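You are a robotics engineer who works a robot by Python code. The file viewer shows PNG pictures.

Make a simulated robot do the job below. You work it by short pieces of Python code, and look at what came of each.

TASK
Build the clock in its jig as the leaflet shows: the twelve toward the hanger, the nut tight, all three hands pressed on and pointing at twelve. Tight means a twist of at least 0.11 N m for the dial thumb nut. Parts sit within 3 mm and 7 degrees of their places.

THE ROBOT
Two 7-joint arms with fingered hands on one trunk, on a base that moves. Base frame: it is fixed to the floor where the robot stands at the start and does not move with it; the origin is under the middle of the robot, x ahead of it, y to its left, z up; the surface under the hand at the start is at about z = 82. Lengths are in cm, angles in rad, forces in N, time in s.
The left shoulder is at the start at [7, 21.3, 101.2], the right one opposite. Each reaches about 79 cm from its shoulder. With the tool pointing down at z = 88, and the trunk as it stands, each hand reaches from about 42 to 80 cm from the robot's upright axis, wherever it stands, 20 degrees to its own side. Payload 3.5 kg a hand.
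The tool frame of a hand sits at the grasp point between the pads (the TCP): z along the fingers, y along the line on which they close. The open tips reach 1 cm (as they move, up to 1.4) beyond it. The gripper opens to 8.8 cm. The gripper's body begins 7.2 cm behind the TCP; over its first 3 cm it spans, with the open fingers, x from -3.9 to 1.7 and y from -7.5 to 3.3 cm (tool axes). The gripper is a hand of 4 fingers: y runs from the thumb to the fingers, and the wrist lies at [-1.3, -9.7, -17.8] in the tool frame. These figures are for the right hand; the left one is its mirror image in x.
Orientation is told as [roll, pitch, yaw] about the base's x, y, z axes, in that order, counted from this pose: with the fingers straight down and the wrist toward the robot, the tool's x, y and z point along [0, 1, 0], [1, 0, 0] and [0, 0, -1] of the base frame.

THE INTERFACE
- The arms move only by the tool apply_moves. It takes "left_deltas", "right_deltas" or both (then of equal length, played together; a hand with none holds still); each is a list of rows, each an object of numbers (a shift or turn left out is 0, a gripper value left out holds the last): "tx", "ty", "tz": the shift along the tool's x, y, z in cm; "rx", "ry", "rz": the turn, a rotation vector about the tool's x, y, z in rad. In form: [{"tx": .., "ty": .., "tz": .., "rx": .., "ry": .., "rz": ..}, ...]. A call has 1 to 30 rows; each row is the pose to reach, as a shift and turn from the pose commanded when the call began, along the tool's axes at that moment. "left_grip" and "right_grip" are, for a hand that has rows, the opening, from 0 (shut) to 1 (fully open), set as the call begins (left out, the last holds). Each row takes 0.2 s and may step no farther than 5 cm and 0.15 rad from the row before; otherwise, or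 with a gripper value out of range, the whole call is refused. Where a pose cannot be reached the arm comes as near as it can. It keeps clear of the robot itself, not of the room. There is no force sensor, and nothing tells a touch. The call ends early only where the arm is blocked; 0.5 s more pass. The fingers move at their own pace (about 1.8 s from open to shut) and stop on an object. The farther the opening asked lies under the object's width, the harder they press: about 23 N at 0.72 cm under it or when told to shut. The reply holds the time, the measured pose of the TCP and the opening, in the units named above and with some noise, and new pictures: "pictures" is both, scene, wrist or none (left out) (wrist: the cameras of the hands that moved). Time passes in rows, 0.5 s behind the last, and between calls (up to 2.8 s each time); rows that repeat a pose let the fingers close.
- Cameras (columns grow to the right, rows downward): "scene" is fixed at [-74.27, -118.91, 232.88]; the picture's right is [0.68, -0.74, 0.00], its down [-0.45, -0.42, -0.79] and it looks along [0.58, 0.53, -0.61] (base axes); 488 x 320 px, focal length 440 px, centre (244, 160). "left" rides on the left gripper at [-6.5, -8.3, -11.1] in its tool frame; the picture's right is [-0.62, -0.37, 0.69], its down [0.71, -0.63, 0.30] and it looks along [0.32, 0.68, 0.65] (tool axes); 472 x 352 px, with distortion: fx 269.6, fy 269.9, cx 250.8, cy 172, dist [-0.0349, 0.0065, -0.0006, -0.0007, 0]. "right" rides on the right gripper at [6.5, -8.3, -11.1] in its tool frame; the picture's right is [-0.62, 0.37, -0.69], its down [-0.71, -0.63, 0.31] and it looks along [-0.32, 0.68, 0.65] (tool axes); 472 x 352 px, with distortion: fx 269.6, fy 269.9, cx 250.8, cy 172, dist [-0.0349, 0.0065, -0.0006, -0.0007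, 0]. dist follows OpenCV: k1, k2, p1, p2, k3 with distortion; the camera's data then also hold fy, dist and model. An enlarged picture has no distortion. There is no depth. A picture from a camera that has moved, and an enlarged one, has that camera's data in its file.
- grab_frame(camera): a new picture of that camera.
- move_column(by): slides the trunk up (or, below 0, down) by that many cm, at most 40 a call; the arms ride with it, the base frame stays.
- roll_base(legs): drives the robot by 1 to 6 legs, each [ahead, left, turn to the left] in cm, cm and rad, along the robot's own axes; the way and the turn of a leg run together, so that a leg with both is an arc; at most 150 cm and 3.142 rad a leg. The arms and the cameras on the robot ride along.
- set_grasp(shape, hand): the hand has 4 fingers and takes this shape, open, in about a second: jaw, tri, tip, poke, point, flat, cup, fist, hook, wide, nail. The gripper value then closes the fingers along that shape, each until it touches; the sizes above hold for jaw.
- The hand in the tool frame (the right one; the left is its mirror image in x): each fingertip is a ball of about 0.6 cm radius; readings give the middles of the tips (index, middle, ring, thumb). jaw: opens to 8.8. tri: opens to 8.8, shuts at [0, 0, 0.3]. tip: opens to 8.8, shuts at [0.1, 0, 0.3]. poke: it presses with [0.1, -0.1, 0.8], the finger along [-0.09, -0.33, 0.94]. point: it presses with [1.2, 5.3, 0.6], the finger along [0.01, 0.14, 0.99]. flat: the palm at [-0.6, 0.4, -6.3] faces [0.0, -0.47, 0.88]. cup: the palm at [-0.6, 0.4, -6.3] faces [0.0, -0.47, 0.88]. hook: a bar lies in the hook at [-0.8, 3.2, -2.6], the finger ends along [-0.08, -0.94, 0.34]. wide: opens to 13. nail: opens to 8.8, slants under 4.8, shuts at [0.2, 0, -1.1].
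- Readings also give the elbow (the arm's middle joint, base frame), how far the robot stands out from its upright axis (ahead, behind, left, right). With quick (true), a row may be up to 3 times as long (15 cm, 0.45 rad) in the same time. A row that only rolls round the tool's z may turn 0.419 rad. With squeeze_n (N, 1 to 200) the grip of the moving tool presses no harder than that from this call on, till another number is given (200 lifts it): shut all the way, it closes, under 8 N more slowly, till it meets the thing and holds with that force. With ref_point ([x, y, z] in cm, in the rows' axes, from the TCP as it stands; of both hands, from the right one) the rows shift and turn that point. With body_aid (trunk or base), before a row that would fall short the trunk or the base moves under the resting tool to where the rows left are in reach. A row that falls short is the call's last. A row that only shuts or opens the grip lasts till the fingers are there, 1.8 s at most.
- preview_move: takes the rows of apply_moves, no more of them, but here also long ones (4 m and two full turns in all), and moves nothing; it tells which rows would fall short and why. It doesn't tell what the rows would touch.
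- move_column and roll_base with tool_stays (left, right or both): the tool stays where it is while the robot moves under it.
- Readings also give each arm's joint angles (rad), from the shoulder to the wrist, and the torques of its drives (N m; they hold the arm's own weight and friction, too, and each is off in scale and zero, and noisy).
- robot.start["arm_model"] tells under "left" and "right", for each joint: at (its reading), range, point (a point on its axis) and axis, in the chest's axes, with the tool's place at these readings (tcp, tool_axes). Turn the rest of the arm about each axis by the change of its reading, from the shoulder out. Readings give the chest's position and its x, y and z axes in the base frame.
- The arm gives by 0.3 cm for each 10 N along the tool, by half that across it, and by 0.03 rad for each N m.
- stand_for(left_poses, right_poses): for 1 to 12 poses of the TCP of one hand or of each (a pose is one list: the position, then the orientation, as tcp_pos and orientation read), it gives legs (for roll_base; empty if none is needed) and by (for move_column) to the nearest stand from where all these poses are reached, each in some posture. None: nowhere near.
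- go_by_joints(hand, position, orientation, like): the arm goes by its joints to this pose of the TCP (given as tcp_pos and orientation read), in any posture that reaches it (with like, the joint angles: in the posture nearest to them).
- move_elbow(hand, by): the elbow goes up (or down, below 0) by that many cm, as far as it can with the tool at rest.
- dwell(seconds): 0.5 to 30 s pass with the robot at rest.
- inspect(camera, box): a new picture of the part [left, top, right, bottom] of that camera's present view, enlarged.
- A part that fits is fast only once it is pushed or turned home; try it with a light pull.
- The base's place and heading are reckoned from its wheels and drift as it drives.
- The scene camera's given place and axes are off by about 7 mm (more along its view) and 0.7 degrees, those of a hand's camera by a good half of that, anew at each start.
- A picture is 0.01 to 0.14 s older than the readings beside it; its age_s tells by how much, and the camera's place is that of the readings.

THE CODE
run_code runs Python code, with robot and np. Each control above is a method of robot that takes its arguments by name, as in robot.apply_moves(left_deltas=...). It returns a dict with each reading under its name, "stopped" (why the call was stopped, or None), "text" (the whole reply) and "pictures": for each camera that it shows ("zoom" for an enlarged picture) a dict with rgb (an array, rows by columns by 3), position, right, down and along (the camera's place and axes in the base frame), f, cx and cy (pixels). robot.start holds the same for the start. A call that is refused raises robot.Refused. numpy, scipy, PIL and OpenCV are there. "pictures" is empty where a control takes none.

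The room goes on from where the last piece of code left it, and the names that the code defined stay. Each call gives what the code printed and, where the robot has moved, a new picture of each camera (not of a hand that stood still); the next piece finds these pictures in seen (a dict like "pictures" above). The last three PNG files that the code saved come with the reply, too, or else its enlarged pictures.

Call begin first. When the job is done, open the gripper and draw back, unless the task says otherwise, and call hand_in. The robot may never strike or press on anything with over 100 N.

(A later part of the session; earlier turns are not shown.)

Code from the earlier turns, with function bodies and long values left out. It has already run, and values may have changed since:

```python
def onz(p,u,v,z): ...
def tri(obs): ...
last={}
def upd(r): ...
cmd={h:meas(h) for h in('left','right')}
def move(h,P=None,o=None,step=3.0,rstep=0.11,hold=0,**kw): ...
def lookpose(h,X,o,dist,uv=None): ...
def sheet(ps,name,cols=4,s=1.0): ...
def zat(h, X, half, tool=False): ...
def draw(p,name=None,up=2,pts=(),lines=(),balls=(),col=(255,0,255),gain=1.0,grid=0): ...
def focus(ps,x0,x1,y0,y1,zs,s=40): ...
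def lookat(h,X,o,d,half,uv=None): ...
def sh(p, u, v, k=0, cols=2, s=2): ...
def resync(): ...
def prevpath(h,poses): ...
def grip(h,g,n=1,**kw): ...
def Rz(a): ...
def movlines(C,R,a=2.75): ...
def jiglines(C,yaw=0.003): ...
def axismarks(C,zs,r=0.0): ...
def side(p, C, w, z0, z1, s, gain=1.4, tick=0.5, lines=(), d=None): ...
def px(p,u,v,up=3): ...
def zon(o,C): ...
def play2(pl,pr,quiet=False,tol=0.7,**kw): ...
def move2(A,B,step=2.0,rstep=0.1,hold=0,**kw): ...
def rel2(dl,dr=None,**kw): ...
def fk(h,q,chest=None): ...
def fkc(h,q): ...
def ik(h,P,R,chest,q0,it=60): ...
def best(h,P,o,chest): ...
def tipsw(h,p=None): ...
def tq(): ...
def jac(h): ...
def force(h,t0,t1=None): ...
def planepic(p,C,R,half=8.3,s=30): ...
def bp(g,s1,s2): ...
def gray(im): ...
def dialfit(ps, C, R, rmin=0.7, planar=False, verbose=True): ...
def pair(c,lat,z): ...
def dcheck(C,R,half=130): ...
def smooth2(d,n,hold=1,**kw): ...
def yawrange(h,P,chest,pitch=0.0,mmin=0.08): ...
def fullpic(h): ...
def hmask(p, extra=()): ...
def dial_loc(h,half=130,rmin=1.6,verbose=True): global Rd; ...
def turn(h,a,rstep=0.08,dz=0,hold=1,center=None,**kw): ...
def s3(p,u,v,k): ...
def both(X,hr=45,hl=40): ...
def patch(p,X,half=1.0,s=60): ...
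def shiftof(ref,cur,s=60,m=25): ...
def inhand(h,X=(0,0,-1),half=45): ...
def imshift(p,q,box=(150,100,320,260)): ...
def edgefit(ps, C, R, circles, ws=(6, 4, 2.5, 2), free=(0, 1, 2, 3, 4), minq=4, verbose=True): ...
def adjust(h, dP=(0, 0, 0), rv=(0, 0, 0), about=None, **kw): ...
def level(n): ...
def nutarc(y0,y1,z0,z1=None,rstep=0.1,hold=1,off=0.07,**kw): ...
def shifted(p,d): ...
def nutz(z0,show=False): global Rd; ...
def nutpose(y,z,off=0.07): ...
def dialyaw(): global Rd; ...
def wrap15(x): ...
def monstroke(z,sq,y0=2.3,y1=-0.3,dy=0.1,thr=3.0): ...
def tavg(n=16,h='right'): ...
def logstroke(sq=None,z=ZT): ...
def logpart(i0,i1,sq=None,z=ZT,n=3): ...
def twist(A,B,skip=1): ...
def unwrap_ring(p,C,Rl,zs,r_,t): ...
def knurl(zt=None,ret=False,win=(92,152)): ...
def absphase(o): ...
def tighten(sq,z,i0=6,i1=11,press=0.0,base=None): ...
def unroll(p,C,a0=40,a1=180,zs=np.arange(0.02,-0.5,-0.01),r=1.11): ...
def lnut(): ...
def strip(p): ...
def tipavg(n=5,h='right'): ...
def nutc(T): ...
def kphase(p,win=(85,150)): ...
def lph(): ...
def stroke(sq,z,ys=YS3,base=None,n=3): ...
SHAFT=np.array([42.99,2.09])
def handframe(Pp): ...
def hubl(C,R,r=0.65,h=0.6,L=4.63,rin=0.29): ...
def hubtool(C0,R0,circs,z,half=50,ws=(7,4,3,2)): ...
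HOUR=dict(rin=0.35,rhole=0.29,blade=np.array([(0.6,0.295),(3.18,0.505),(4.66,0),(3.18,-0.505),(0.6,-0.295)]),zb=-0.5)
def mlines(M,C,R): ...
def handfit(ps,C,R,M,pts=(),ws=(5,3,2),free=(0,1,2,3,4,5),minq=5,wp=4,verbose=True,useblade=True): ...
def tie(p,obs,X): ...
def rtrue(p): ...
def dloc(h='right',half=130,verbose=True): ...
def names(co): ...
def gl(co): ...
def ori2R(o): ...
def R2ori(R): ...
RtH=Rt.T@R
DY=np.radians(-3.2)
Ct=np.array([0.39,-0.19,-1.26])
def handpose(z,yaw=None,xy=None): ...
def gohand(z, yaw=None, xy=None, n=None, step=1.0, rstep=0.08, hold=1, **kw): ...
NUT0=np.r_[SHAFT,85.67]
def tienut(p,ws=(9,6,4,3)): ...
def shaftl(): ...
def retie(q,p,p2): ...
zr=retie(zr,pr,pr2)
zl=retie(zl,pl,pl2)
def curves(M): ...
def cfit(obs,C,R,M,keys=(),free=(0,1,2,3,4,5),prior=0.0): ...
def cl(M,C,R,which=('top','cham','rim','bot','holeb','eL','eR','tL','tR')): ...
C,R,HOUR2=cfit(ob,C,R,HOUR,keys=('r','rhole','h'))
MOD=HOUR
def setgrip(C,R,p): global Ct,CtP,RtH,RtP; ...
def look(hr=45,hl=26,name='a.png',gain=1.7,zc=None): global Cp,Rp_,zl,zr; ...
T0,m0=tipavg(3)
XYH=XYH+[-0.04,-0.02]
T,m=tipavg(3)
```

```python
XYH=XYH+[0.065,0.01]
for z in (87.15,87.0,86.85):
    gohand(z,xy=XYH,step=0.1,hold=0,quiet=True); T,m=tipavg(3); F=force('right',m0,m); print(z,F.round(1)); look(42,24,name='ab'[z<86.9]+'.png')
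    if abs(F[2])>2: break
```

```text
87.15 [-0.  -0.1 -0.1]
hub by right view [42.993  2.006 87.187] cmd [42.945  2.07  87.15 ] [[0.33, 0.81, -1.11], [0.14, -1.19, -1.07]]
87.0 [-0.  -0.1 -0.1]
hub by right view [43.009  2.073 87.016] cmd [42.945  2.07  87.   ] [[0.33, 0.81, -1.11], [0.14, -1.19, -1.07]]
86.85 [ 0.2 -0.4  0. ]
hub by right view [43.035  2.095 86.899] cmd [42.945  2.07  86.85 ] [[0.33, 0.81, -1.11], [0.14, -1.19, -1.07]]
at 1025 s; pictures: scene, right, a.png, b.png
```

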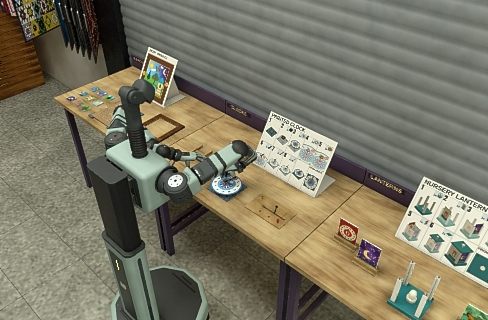

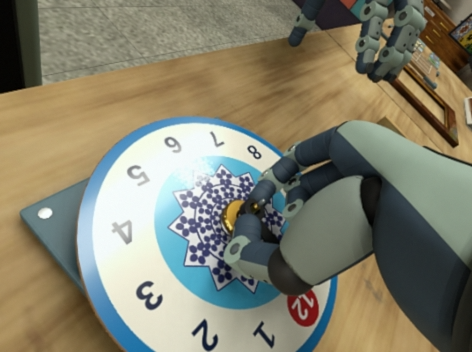

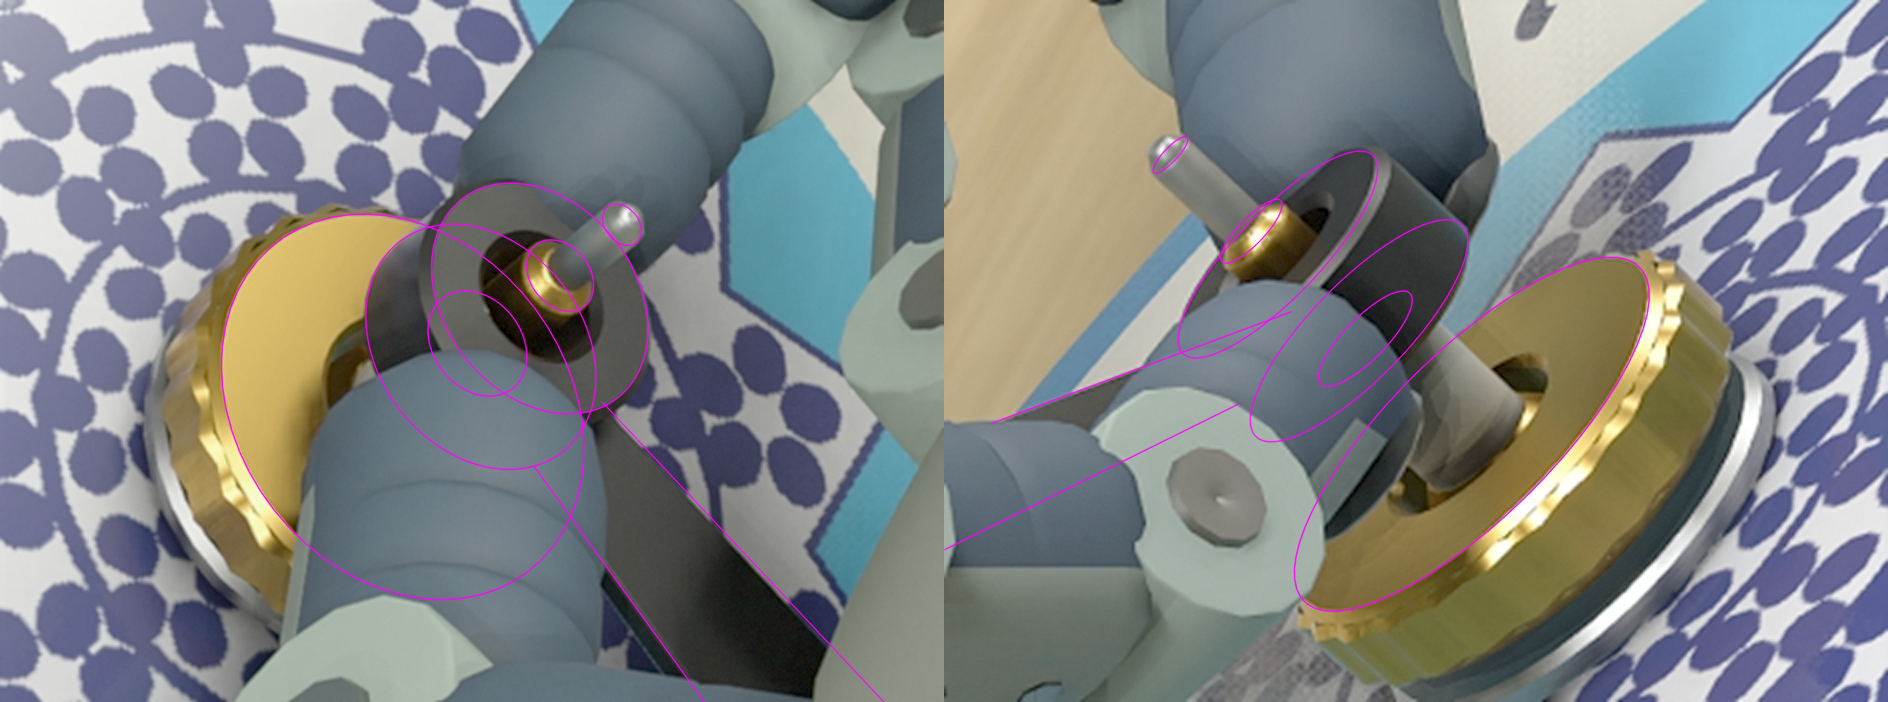

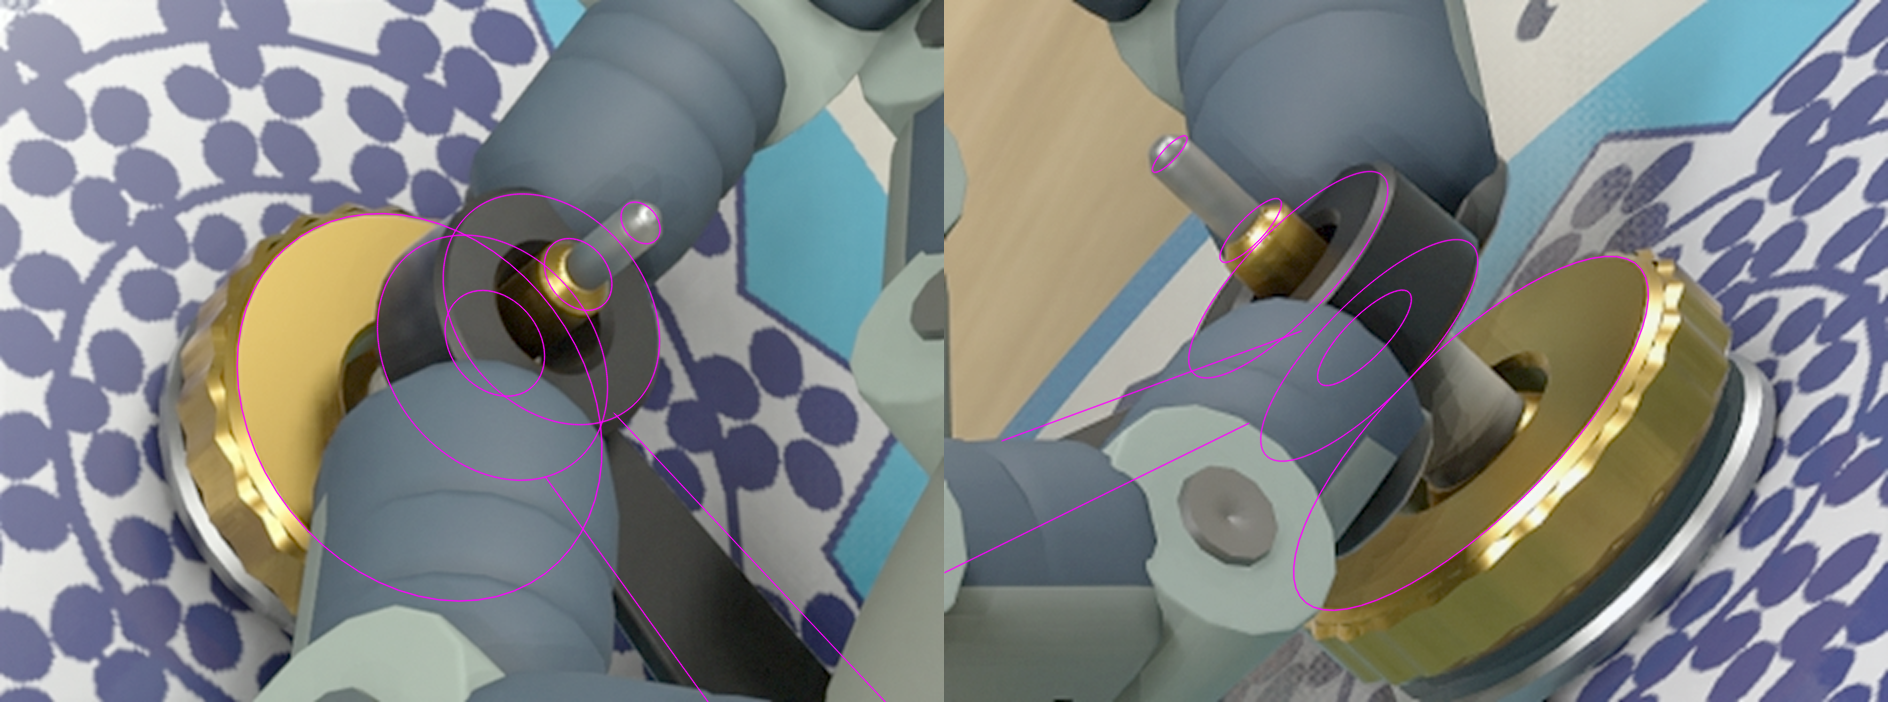

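```python
XYH=XYH+[-0.025,0.0]
for i,z in enumerate((86.75,86.65,86.55)):
    gohand(z,xy=XYH,step=0.1,hold=0,quiet=True); T,m=tipavg(3); F=force('right',m0,m); print(z,F.round(1)); look(42,24,name='abc'[i]+'.png')
    if abs(F[2])>2.5: break
```

```text
86.75 [-0.3 -0.3 -0. ]
hub by right view [42.959  2.136 86.784] cmd [42.92  2.07 86.75] [[0.33, 0.81, -1.11], [0.28, -1.22, -1.04]]
86.65 [ 0.1 -0.2 -0. ]
hub by right view [42.991  2.099 86.649] cmd [42.92  2.07 86.65] [[0.33, 0.81, -1.11], [0.22, -1.25, -1.13]]
86.55 [-0.4  0.3 -0.8]
hub by right view [42.979  2.189 86.617] cmd [42.92  2.07 86.55] [[0.33, 0.81, -1.11], [0.22, -1.25, -1.13]]
at 1031 s; pictures: scene, right, a.png, b.png, c.png
```

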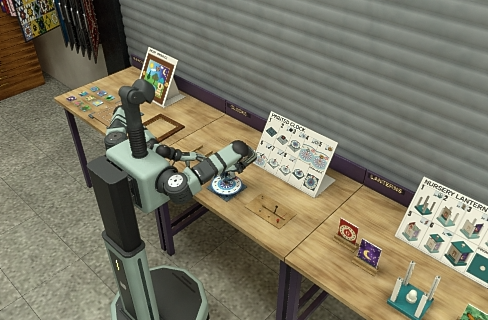

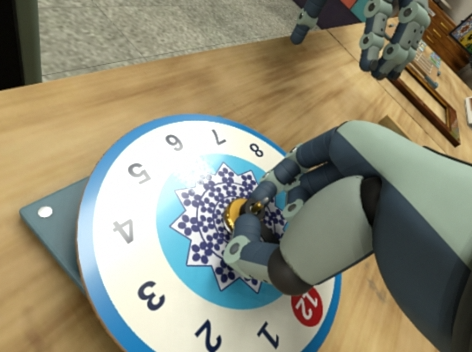

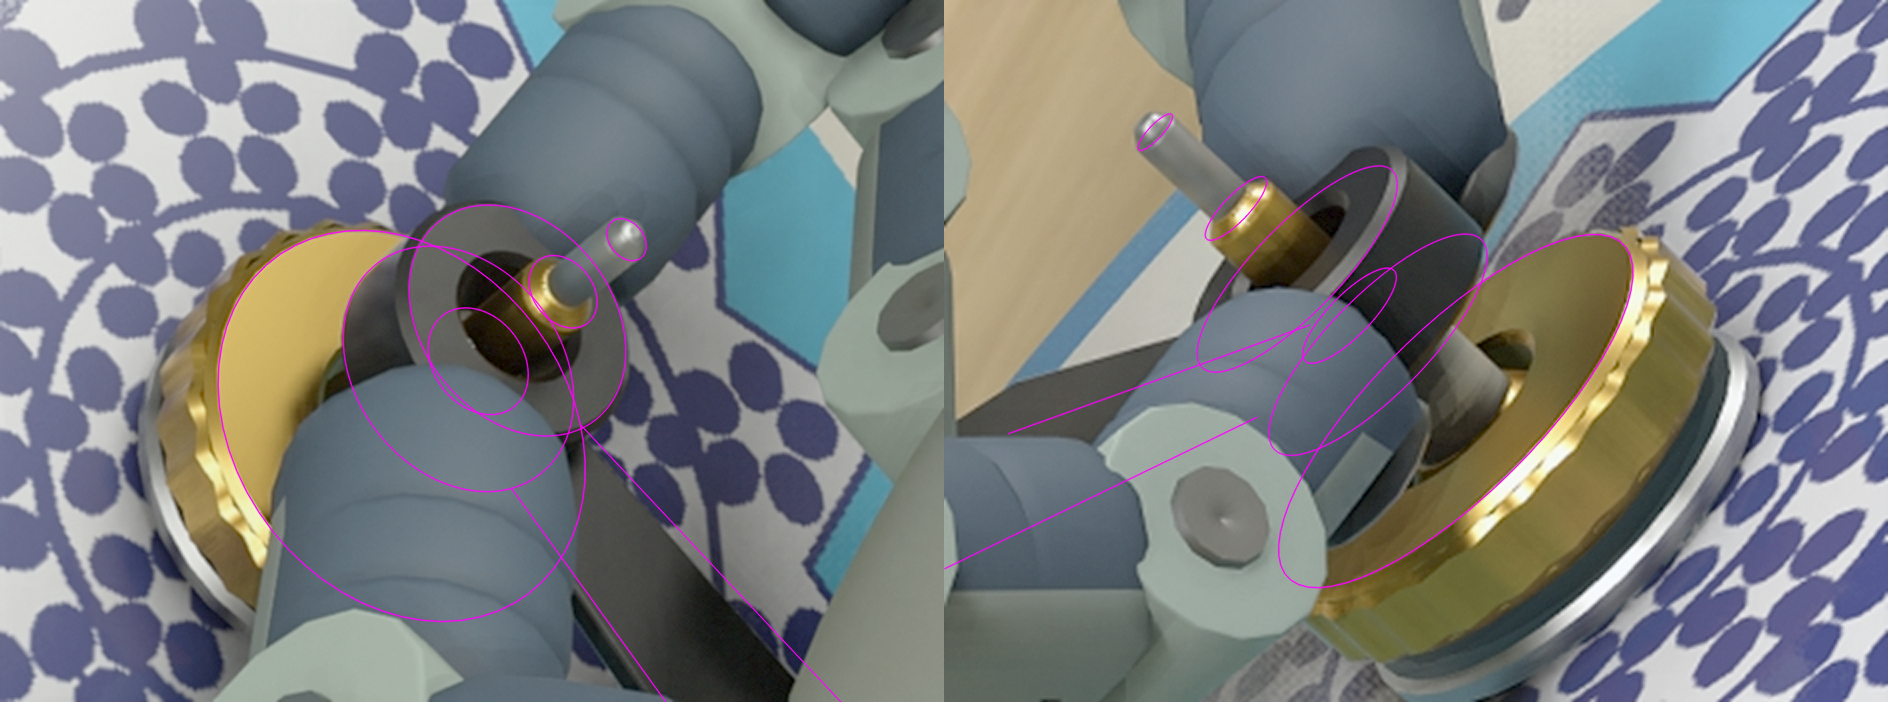

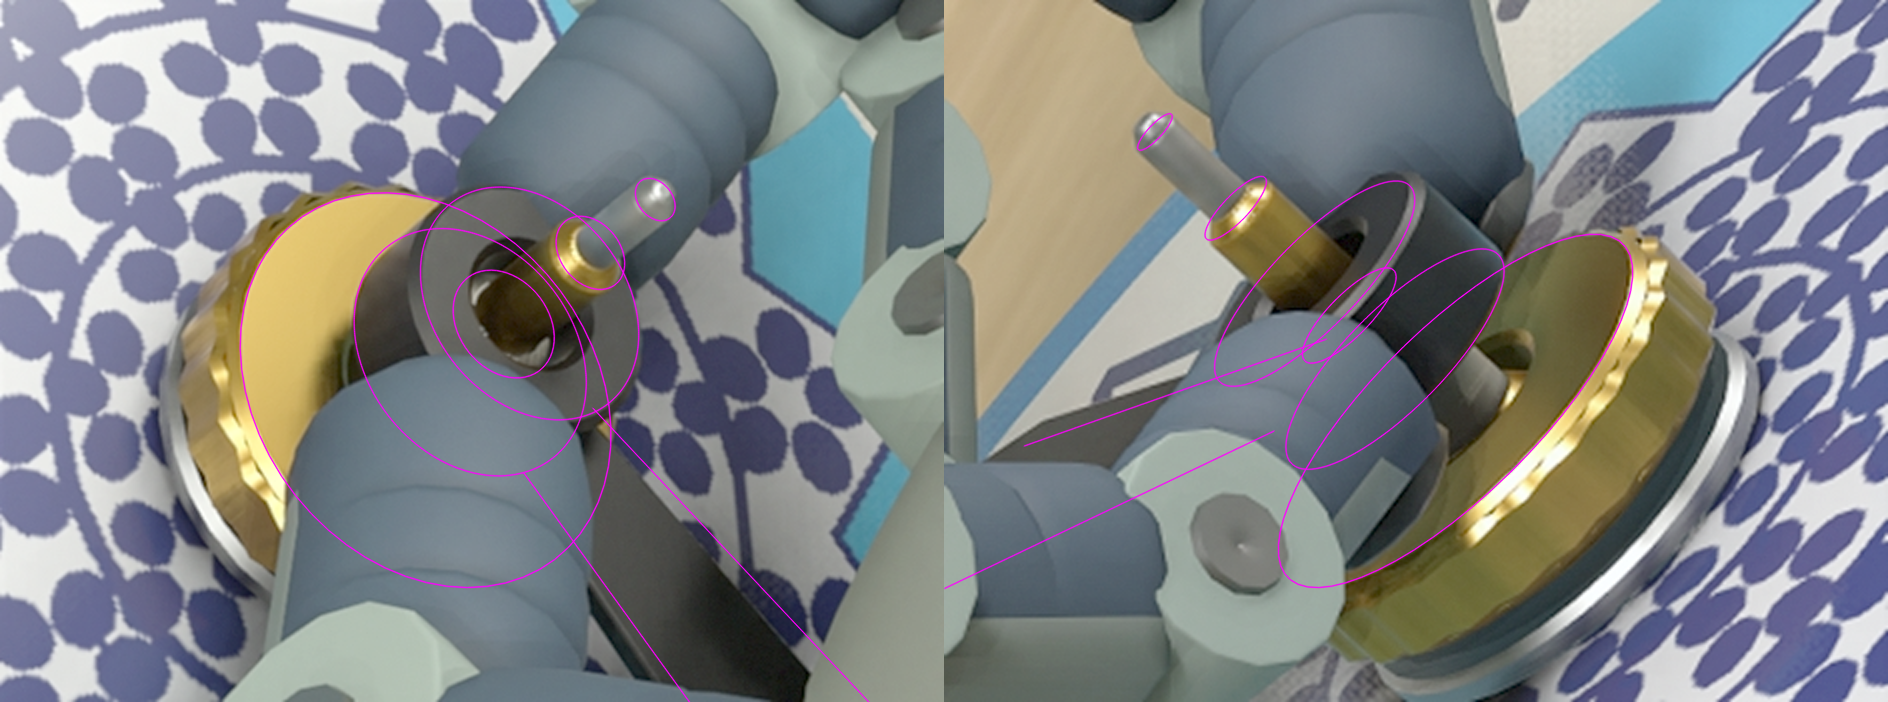

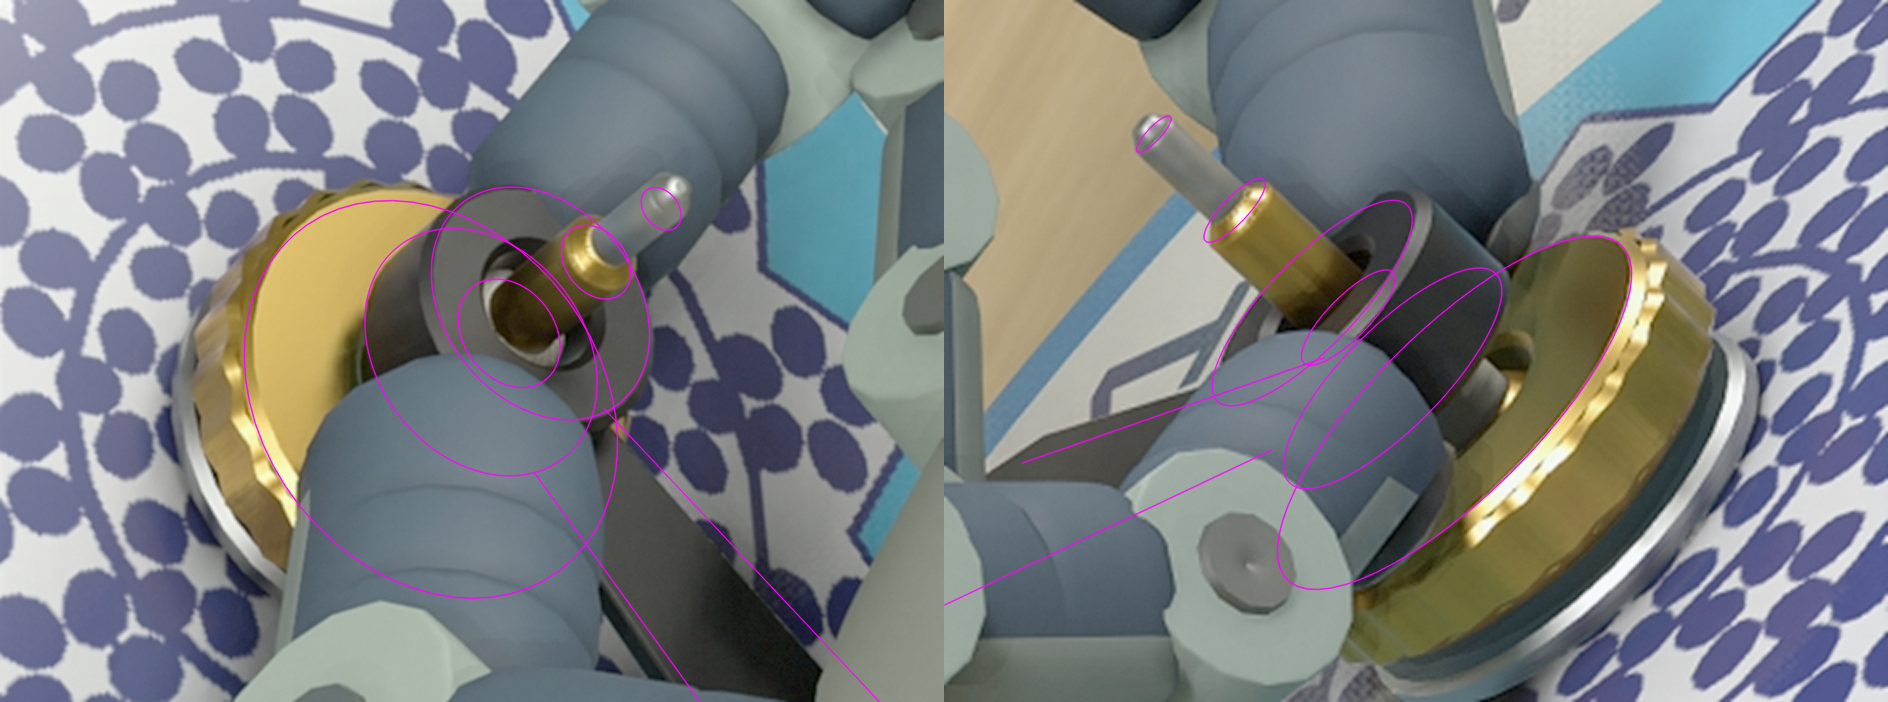

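```python
wr,wl=tienut(zat('right',np.r_[SHAFT+[1.0,0],86.3],60)),tienut(zat('left',np.r_[SHAFT+[1.8,0],86.1],40))
def rays(z,yaw=None,L=6.8): 
    yaw=DY if yaw is None else yaw
    return [np.array([np.r_[SHAFT,z],np.r_[SHAFT+L*np.array([np.cos(yaw),np.sin(yaw)]),z]])]
sheet([draw(p,up=2,gain=1.5,lines=cl(MOD,np.r_[SHAFT,86.58],Rz(DY),('top','eL','eR','tL','tR'))) for p in(wr,wl)],'a.png',cols=2)
```

```text
at 1031 s; pictures: a.png
```

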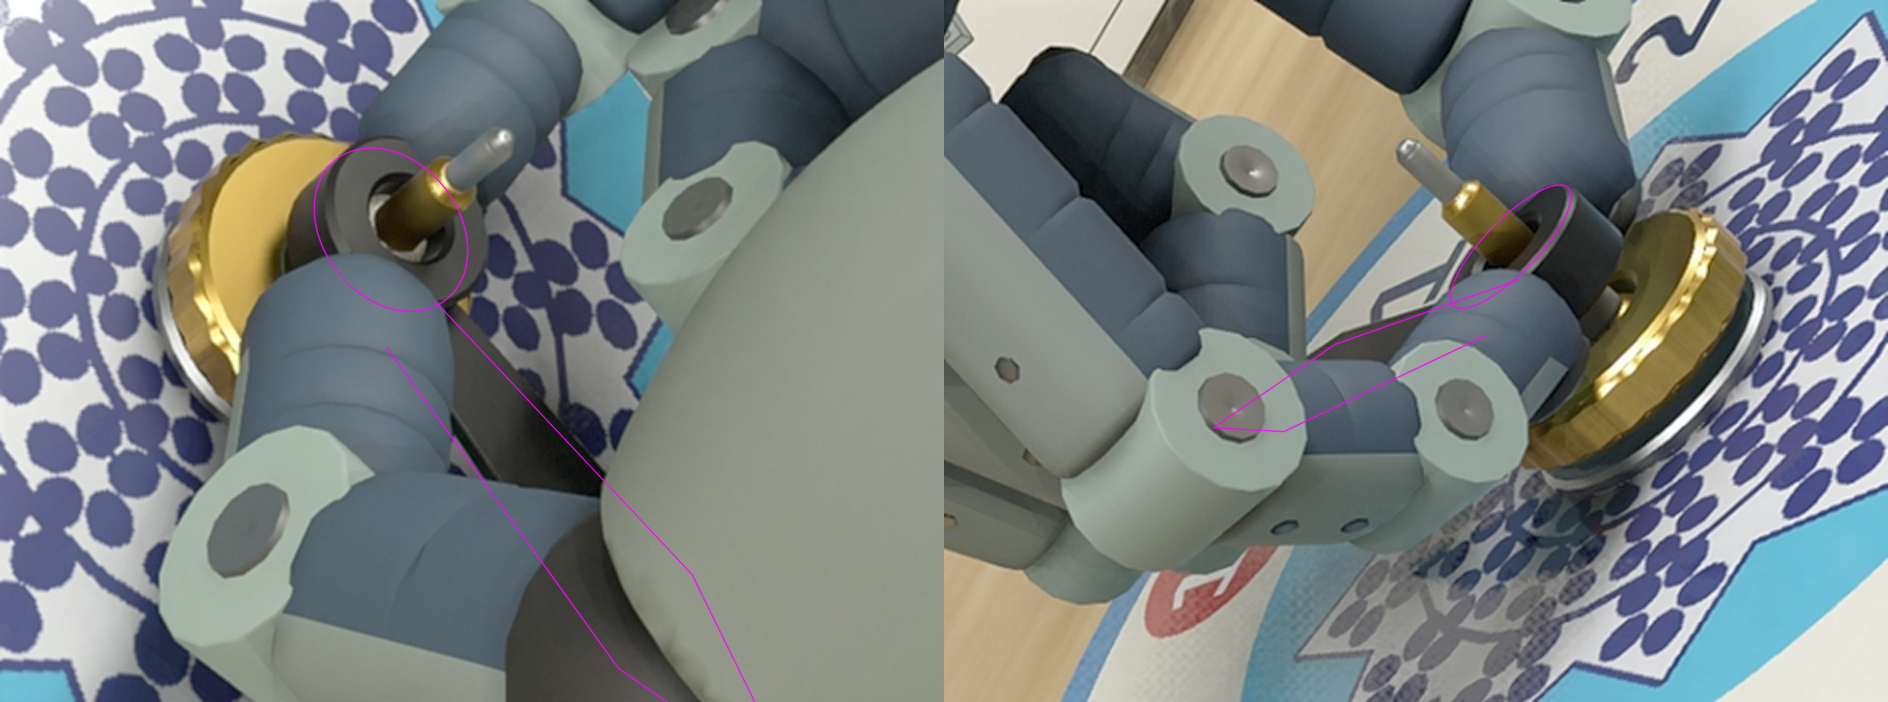

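```python
wr2=tie(wr,sh(wr,500,141,0),np.r_[SHAFT,87.8]); wl2=tie(wl,sh(wl,1408,151,1),np.r_[SHAFT,87.8])
ob=[(wr2,0,'top',[(335,200),(350,150),(487,240),(465,290)]),(wr2,0,'cham',[(368,210),(395,174),(452,240),(425,263)]),(wr2,0,'eL',[(465,305),(603,472)]),(wr2,0,'eR',[(455,413),(503,480)]),
    (wl2,1,'eR',[(1420,311),(1350,329)]),(wl2,1,'tR',[(1335,337),(1310,356)]),(wl2,1,'top',[(1568,190),(1540,250)]),(wl2,1,'bot',[(1622,240),(1590,305)])]
C,R,_=cfit(ob,np.r_[SHAFT,86.58],Rz(DY),MOD)
sheet([draw(p,up=2,gain=1.5,lines=cl(MOD,C,R,('top','eL','eR','tL','tR'))) for p in(wr2,wl2)],'a.png',cols=2)
```

```text
hub [43.003  2.12  86.631] normal [0.004 0.024 1.   ] tilt 1.4 dir -5.3 rms 1.03 {} sd [0.009 0.017 0.015 0.031 0.007 0.016]
at 1031 s; pictures: a.png
```

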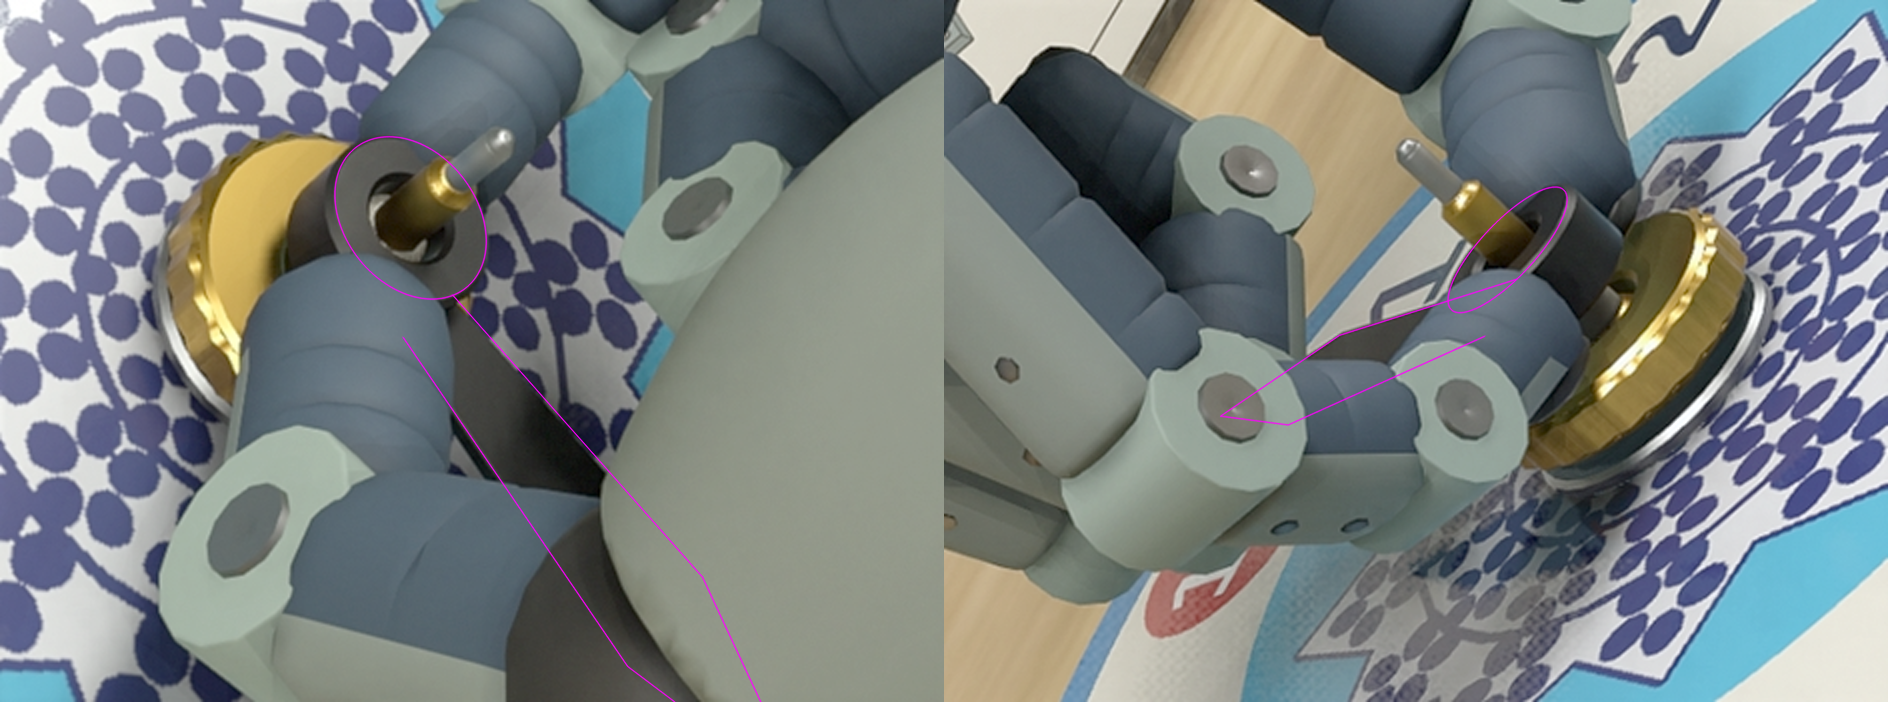

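```python
YH=DY+np.radians(2.5)
gohand(86.55,yaw=YH,xy=XYH+[0,-0.02],hold=1,quiet=True); T,m=tipavg(3); print(force('right',m0,m).round(1))
ims=[zat('left',np.r_[SHAFT,86.6],16)]; imr=[zat('right',np.r_[SHAFT,86.6],30)]
for i,z in enumerate((86.47,86.39,86.31)):
    gohand(z,yaw=YH,xy=XYH+[0,-0.02],step=0.1,hold=0,quiet=True); T,m=tipavg(3); F=force('right',m0,m); print(z,F.round(1),T[[0,3]].round(2).tolist())
    ims.append(zat('left',np.r_[SHAFT,86.6],16)); imr.append(zat('right',np.r_[SHAFT,86.6],30))
    if abs(F[2])>5: break
sheet([draw(p,up=1,gain=1.7) for p in ims+imr],'a.png',cols=len(ims))
```

```text
[ 0.3  0.5 -1.9]
86.47 [ 1.   0.3 -2.1] [[0.33, 0.81, -1.11], [0.19, -1.29, -1.13]]
86.39 [ 0.5  0.9 -4.1] [[0.33, 0.81, -1.11], [0.17, -1.17, -1.26]]
86.31 [ 0.5  1.5 -5.7] [[0.33, 0.81, -1.11], [0.17, -1.17, -1.26]]
at 1039 s; pictures: scene, a.png
```

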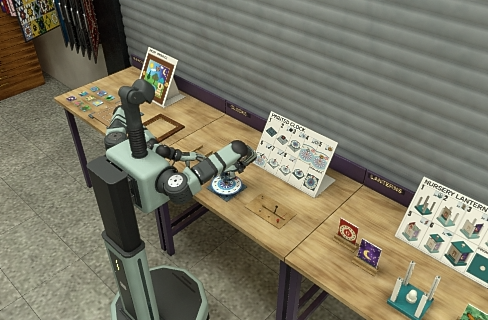

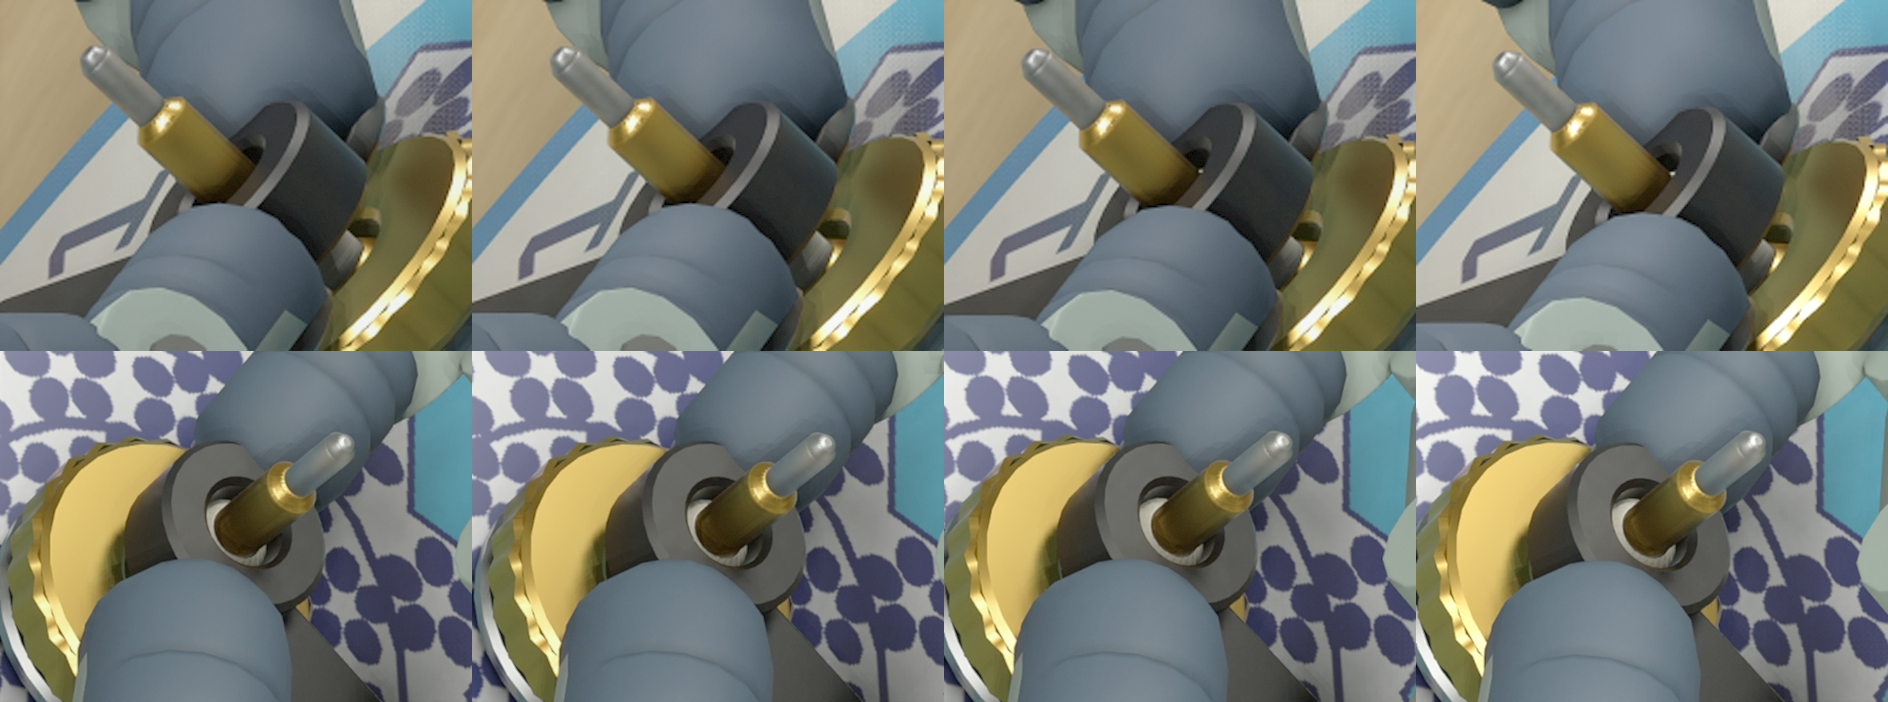

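```python
gohand(86.5,yaw=YH,xy=XYH+[0,-0.02],hold=0,quiet=True)
grip('right',0.27,4); print(last['right_fingertips'],last['right_opening'])
move('right',cmd['right'][0]+[0,0,1.0],step=0.4,quiet=True); move('right',cmd['right'][0]+[0,0,4.0],step=1.2,quiet=True)
def survey(zh,M,yaw=0.6,P=None,hr=62,hl=48,go=True):
    global sr,sl
    if go: move('right',lookpose('right',np.r_[SHAFT+[2,0],86],[0,0,yaw],21,uv=(150,150)) if P is None else P,[0,0,yaw],step=2,rstep=0.1,hold=2,quiet=True); upd(robot.dwell(seconds=0.5))
    P_,eu,q=dloc(); sr=zat('right',np.r_[SHAFT+[2.5,0],86],hr); sr=shifted(sr,P_-sr['tool'][0]); sl=tienut(zat('left',np.r_[SHAFT+[2.0,0],86.3],hl))
    sheet([draw(p,up=2,gain=1.3,lines=cl(M,np.r_[SHAFT,zh],Rz(np.radians(eu[2])),('top','bot','eL','eR','tL','tR'))) for p in(sr,sl)],'a.png',cols=2)
print(lookpose('right',np.r_[SHAFT+[2,0],86],[0,0,0.6],21,uv=(150,150)))
survey(86.57,HOUR)
```

```text
[[0.21, 1.77, -1.17], [-0.8, -0.27, -4.07], [-2.02, -0.55, -4.69], [0.09, -1.93, -1.15]] 2.66
[45.607 -4.657 92.167]
true [45.622 -4.674 92.161] true-read [-0.062  0.12   0.168] true-cmd [ 0.015 -0.017 -0.005] dial rpy [-0.03  0.12 -2.81] corr 0.95
at 1047 s; pictures: scene, right, a.png
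```

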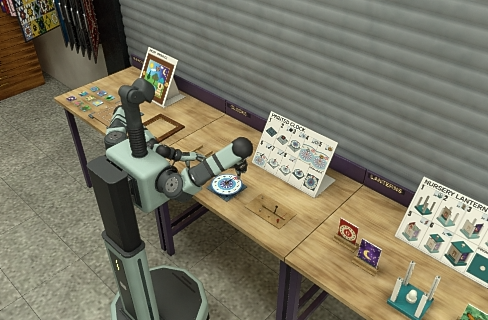

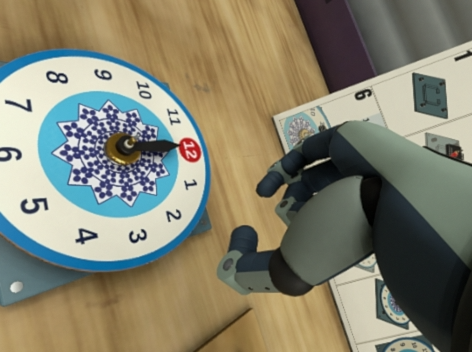

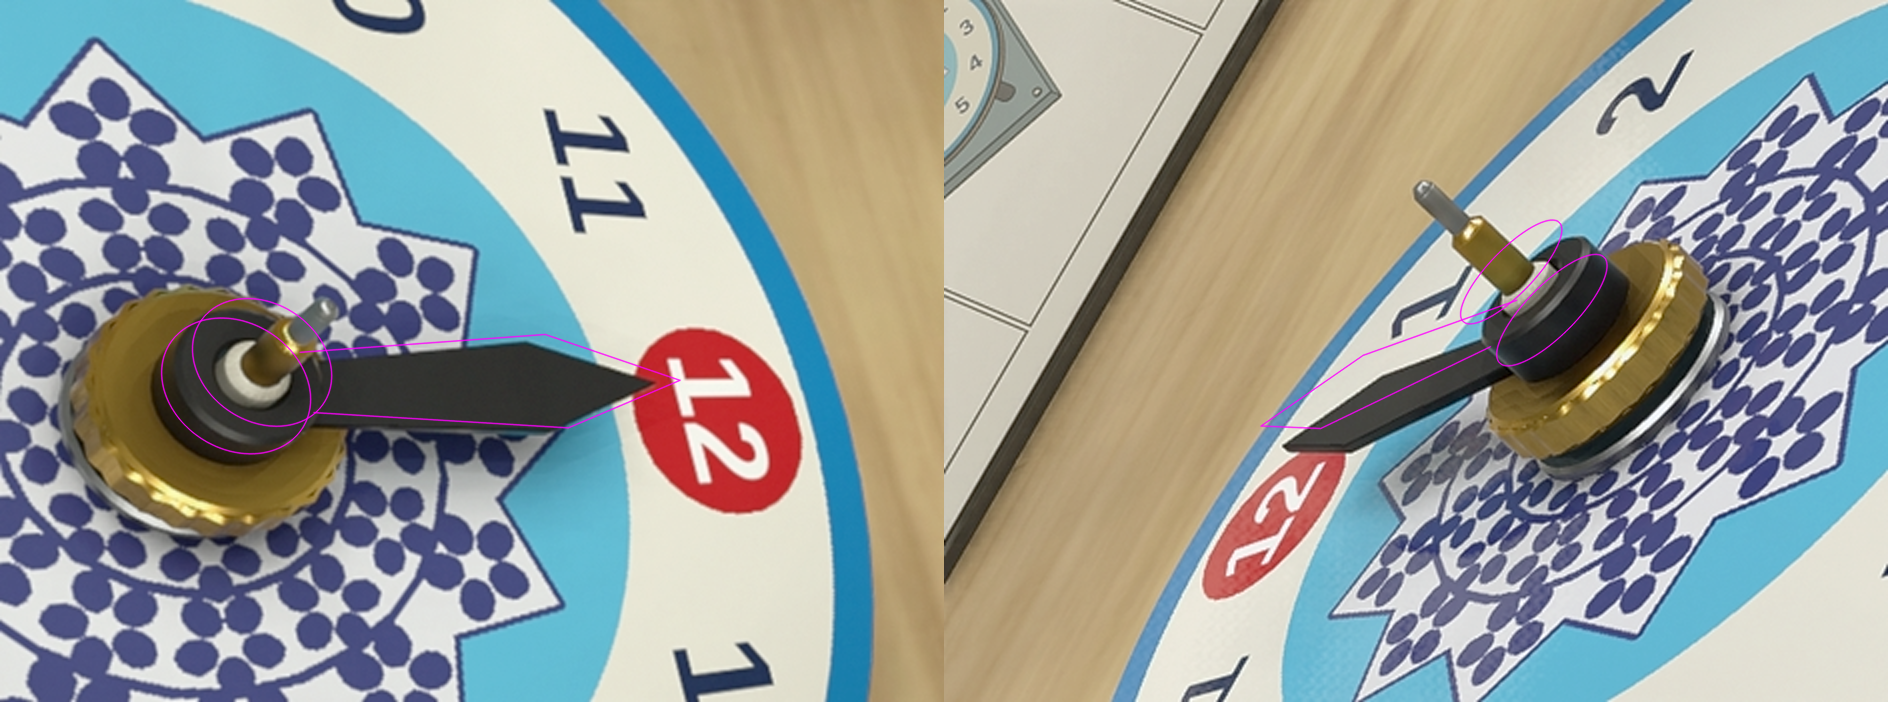

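```python
zl=tienut(zat('left',np.r_[SHAFT,86.3],18)); zr=tienut(zat('right',np.r_[SHAFT,86.3],26))
def sidev(p,z0=85.2,z1=88.2,w=1.6,s=230,lines=()): return side(p,SHAFT,w,z0,z1,s,tick=0.2,gain=1.6,lines=lines)
sheet([draw(zr,up=2,gain=1.6,lines=shaftl()),draw(zl,up=2,gain=1.6,lines=shaftl())],'a.png',cols=2)
print(onz(*sh(sr,655,383,0),85.8)-np.r_[SHAFT,0], tri([sh(sr,655,383,0),sh(sl,1283,446,1)]))
```

```text
[ 4.539 -0.153 85.8  ] (array([47.551,  1.945, 85.758]), [0.009, 0.009])
at 1047 s; pictures: a.png
```

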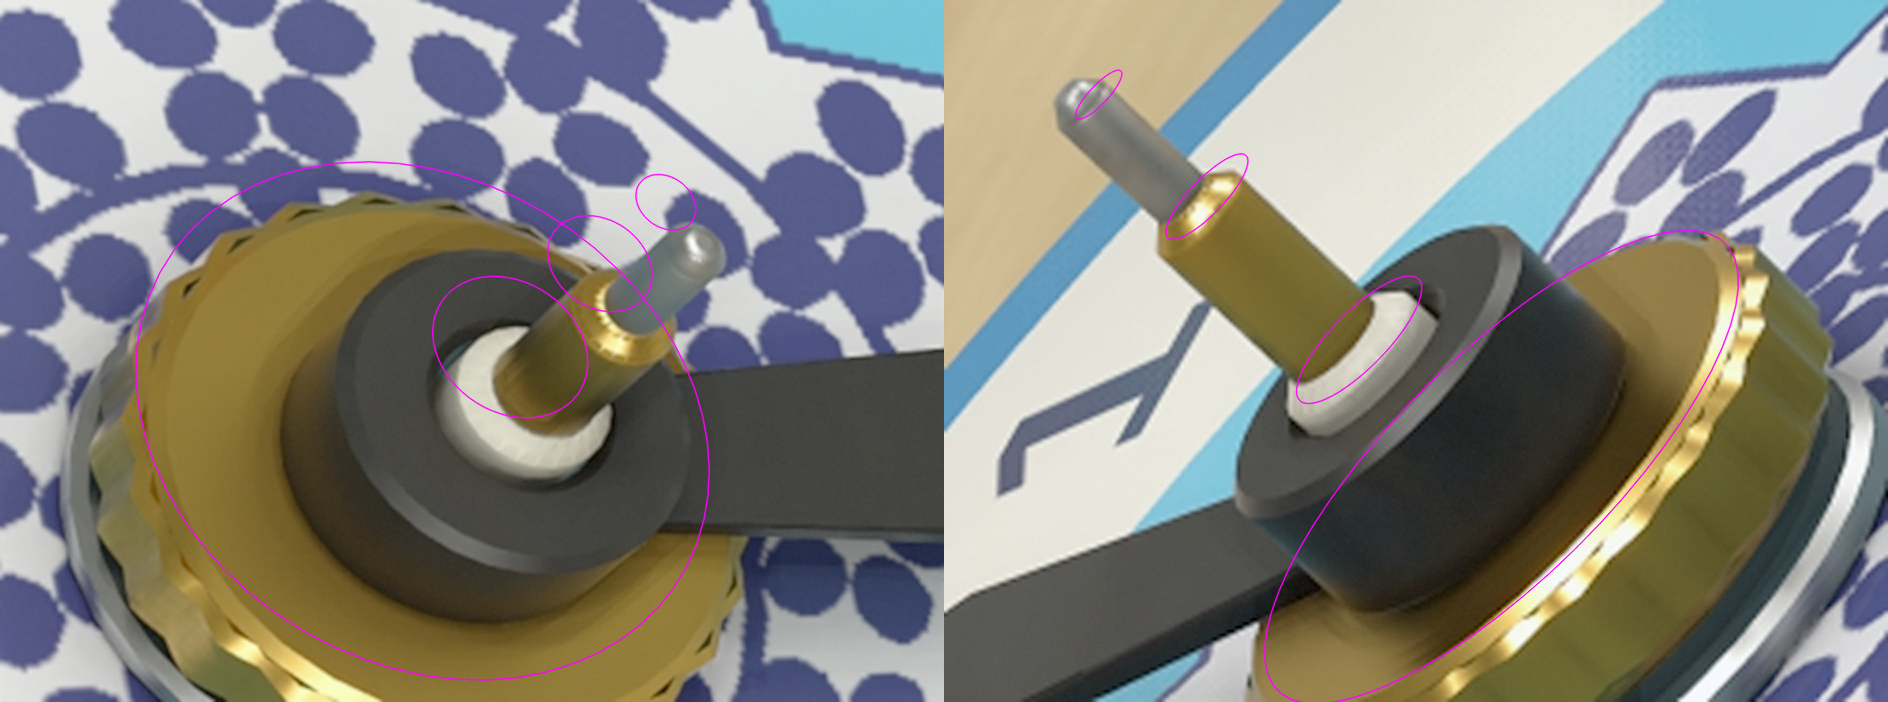

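```python
zr2=tie(zr,sh(zr,703,250,0),np.r_[SHAFT,87.8]); zl2=tie(zl,sh(zl,1078,98,1),np.r_[SHAFT,87.8])
ob=[(zl2,1,'top',[(1500,228),(1237,470),(1260,498),(1400,412),(1495,295)]),(zl2,1,'rim',[(1522,255),(1420,415),(1250,517)]),(zl2,1,'bot',[(1625,365),(1500,535),(1385,610)]),
    (zr2,0,'top',[(355,375),(385,465),(520,555),(690,440),(470,252)]),(zr2,0,'rim',[(337,375),(410,520),(560,573)]),(zr2,0,'bot',[(281,440),(340,555),(490,622)])]
C,R,M2=cfit(ob,np.r_[SHAFT,86.35],Rz(DY),HOUR,keys=('r','h'),free=(0,1,2,3,4))
NUTM=dict(HOUR,r=1.10,ch=0.05)
Cn,Rn,M3=cfit([(zl2,1,'top',[(1722,270),(1690,390),(1590,545),(1450,665)]),(zr2,0,'top',[(157,400),(200,290),(380,208),(250,630)])],NUT0,np.eye(3),NUTM,keys=('r',),free=(0,1,2))
sheet([draw(p,up=2,gain=1.6,lines=cl(M2,C,R,('top','bot'))+cl(M3,Cn,Rn,('top',))) for p in(zr2,zl2)],'a.png',cols=2)
```

```text
hub [42.961  2.091 86.321] normal [ 0.006 -0.013  1.   ] tilt 0.8 dir -3.2 rms 0.92 {'r': np.float64(0.656), 'h': np.float64(0.639)} sd [0.005 0.004 0.008 0.013 0.011 0.003 0.007]
hub [42.954  2.12  85.647] normal [0. 0. 1.] tilt 0.0 dir 0.0 rms 2.33 {'r': np.float64(1.09)} sd [0.014 0.008 0.006 0.011]
at 1047 s; pictures: a.png
```

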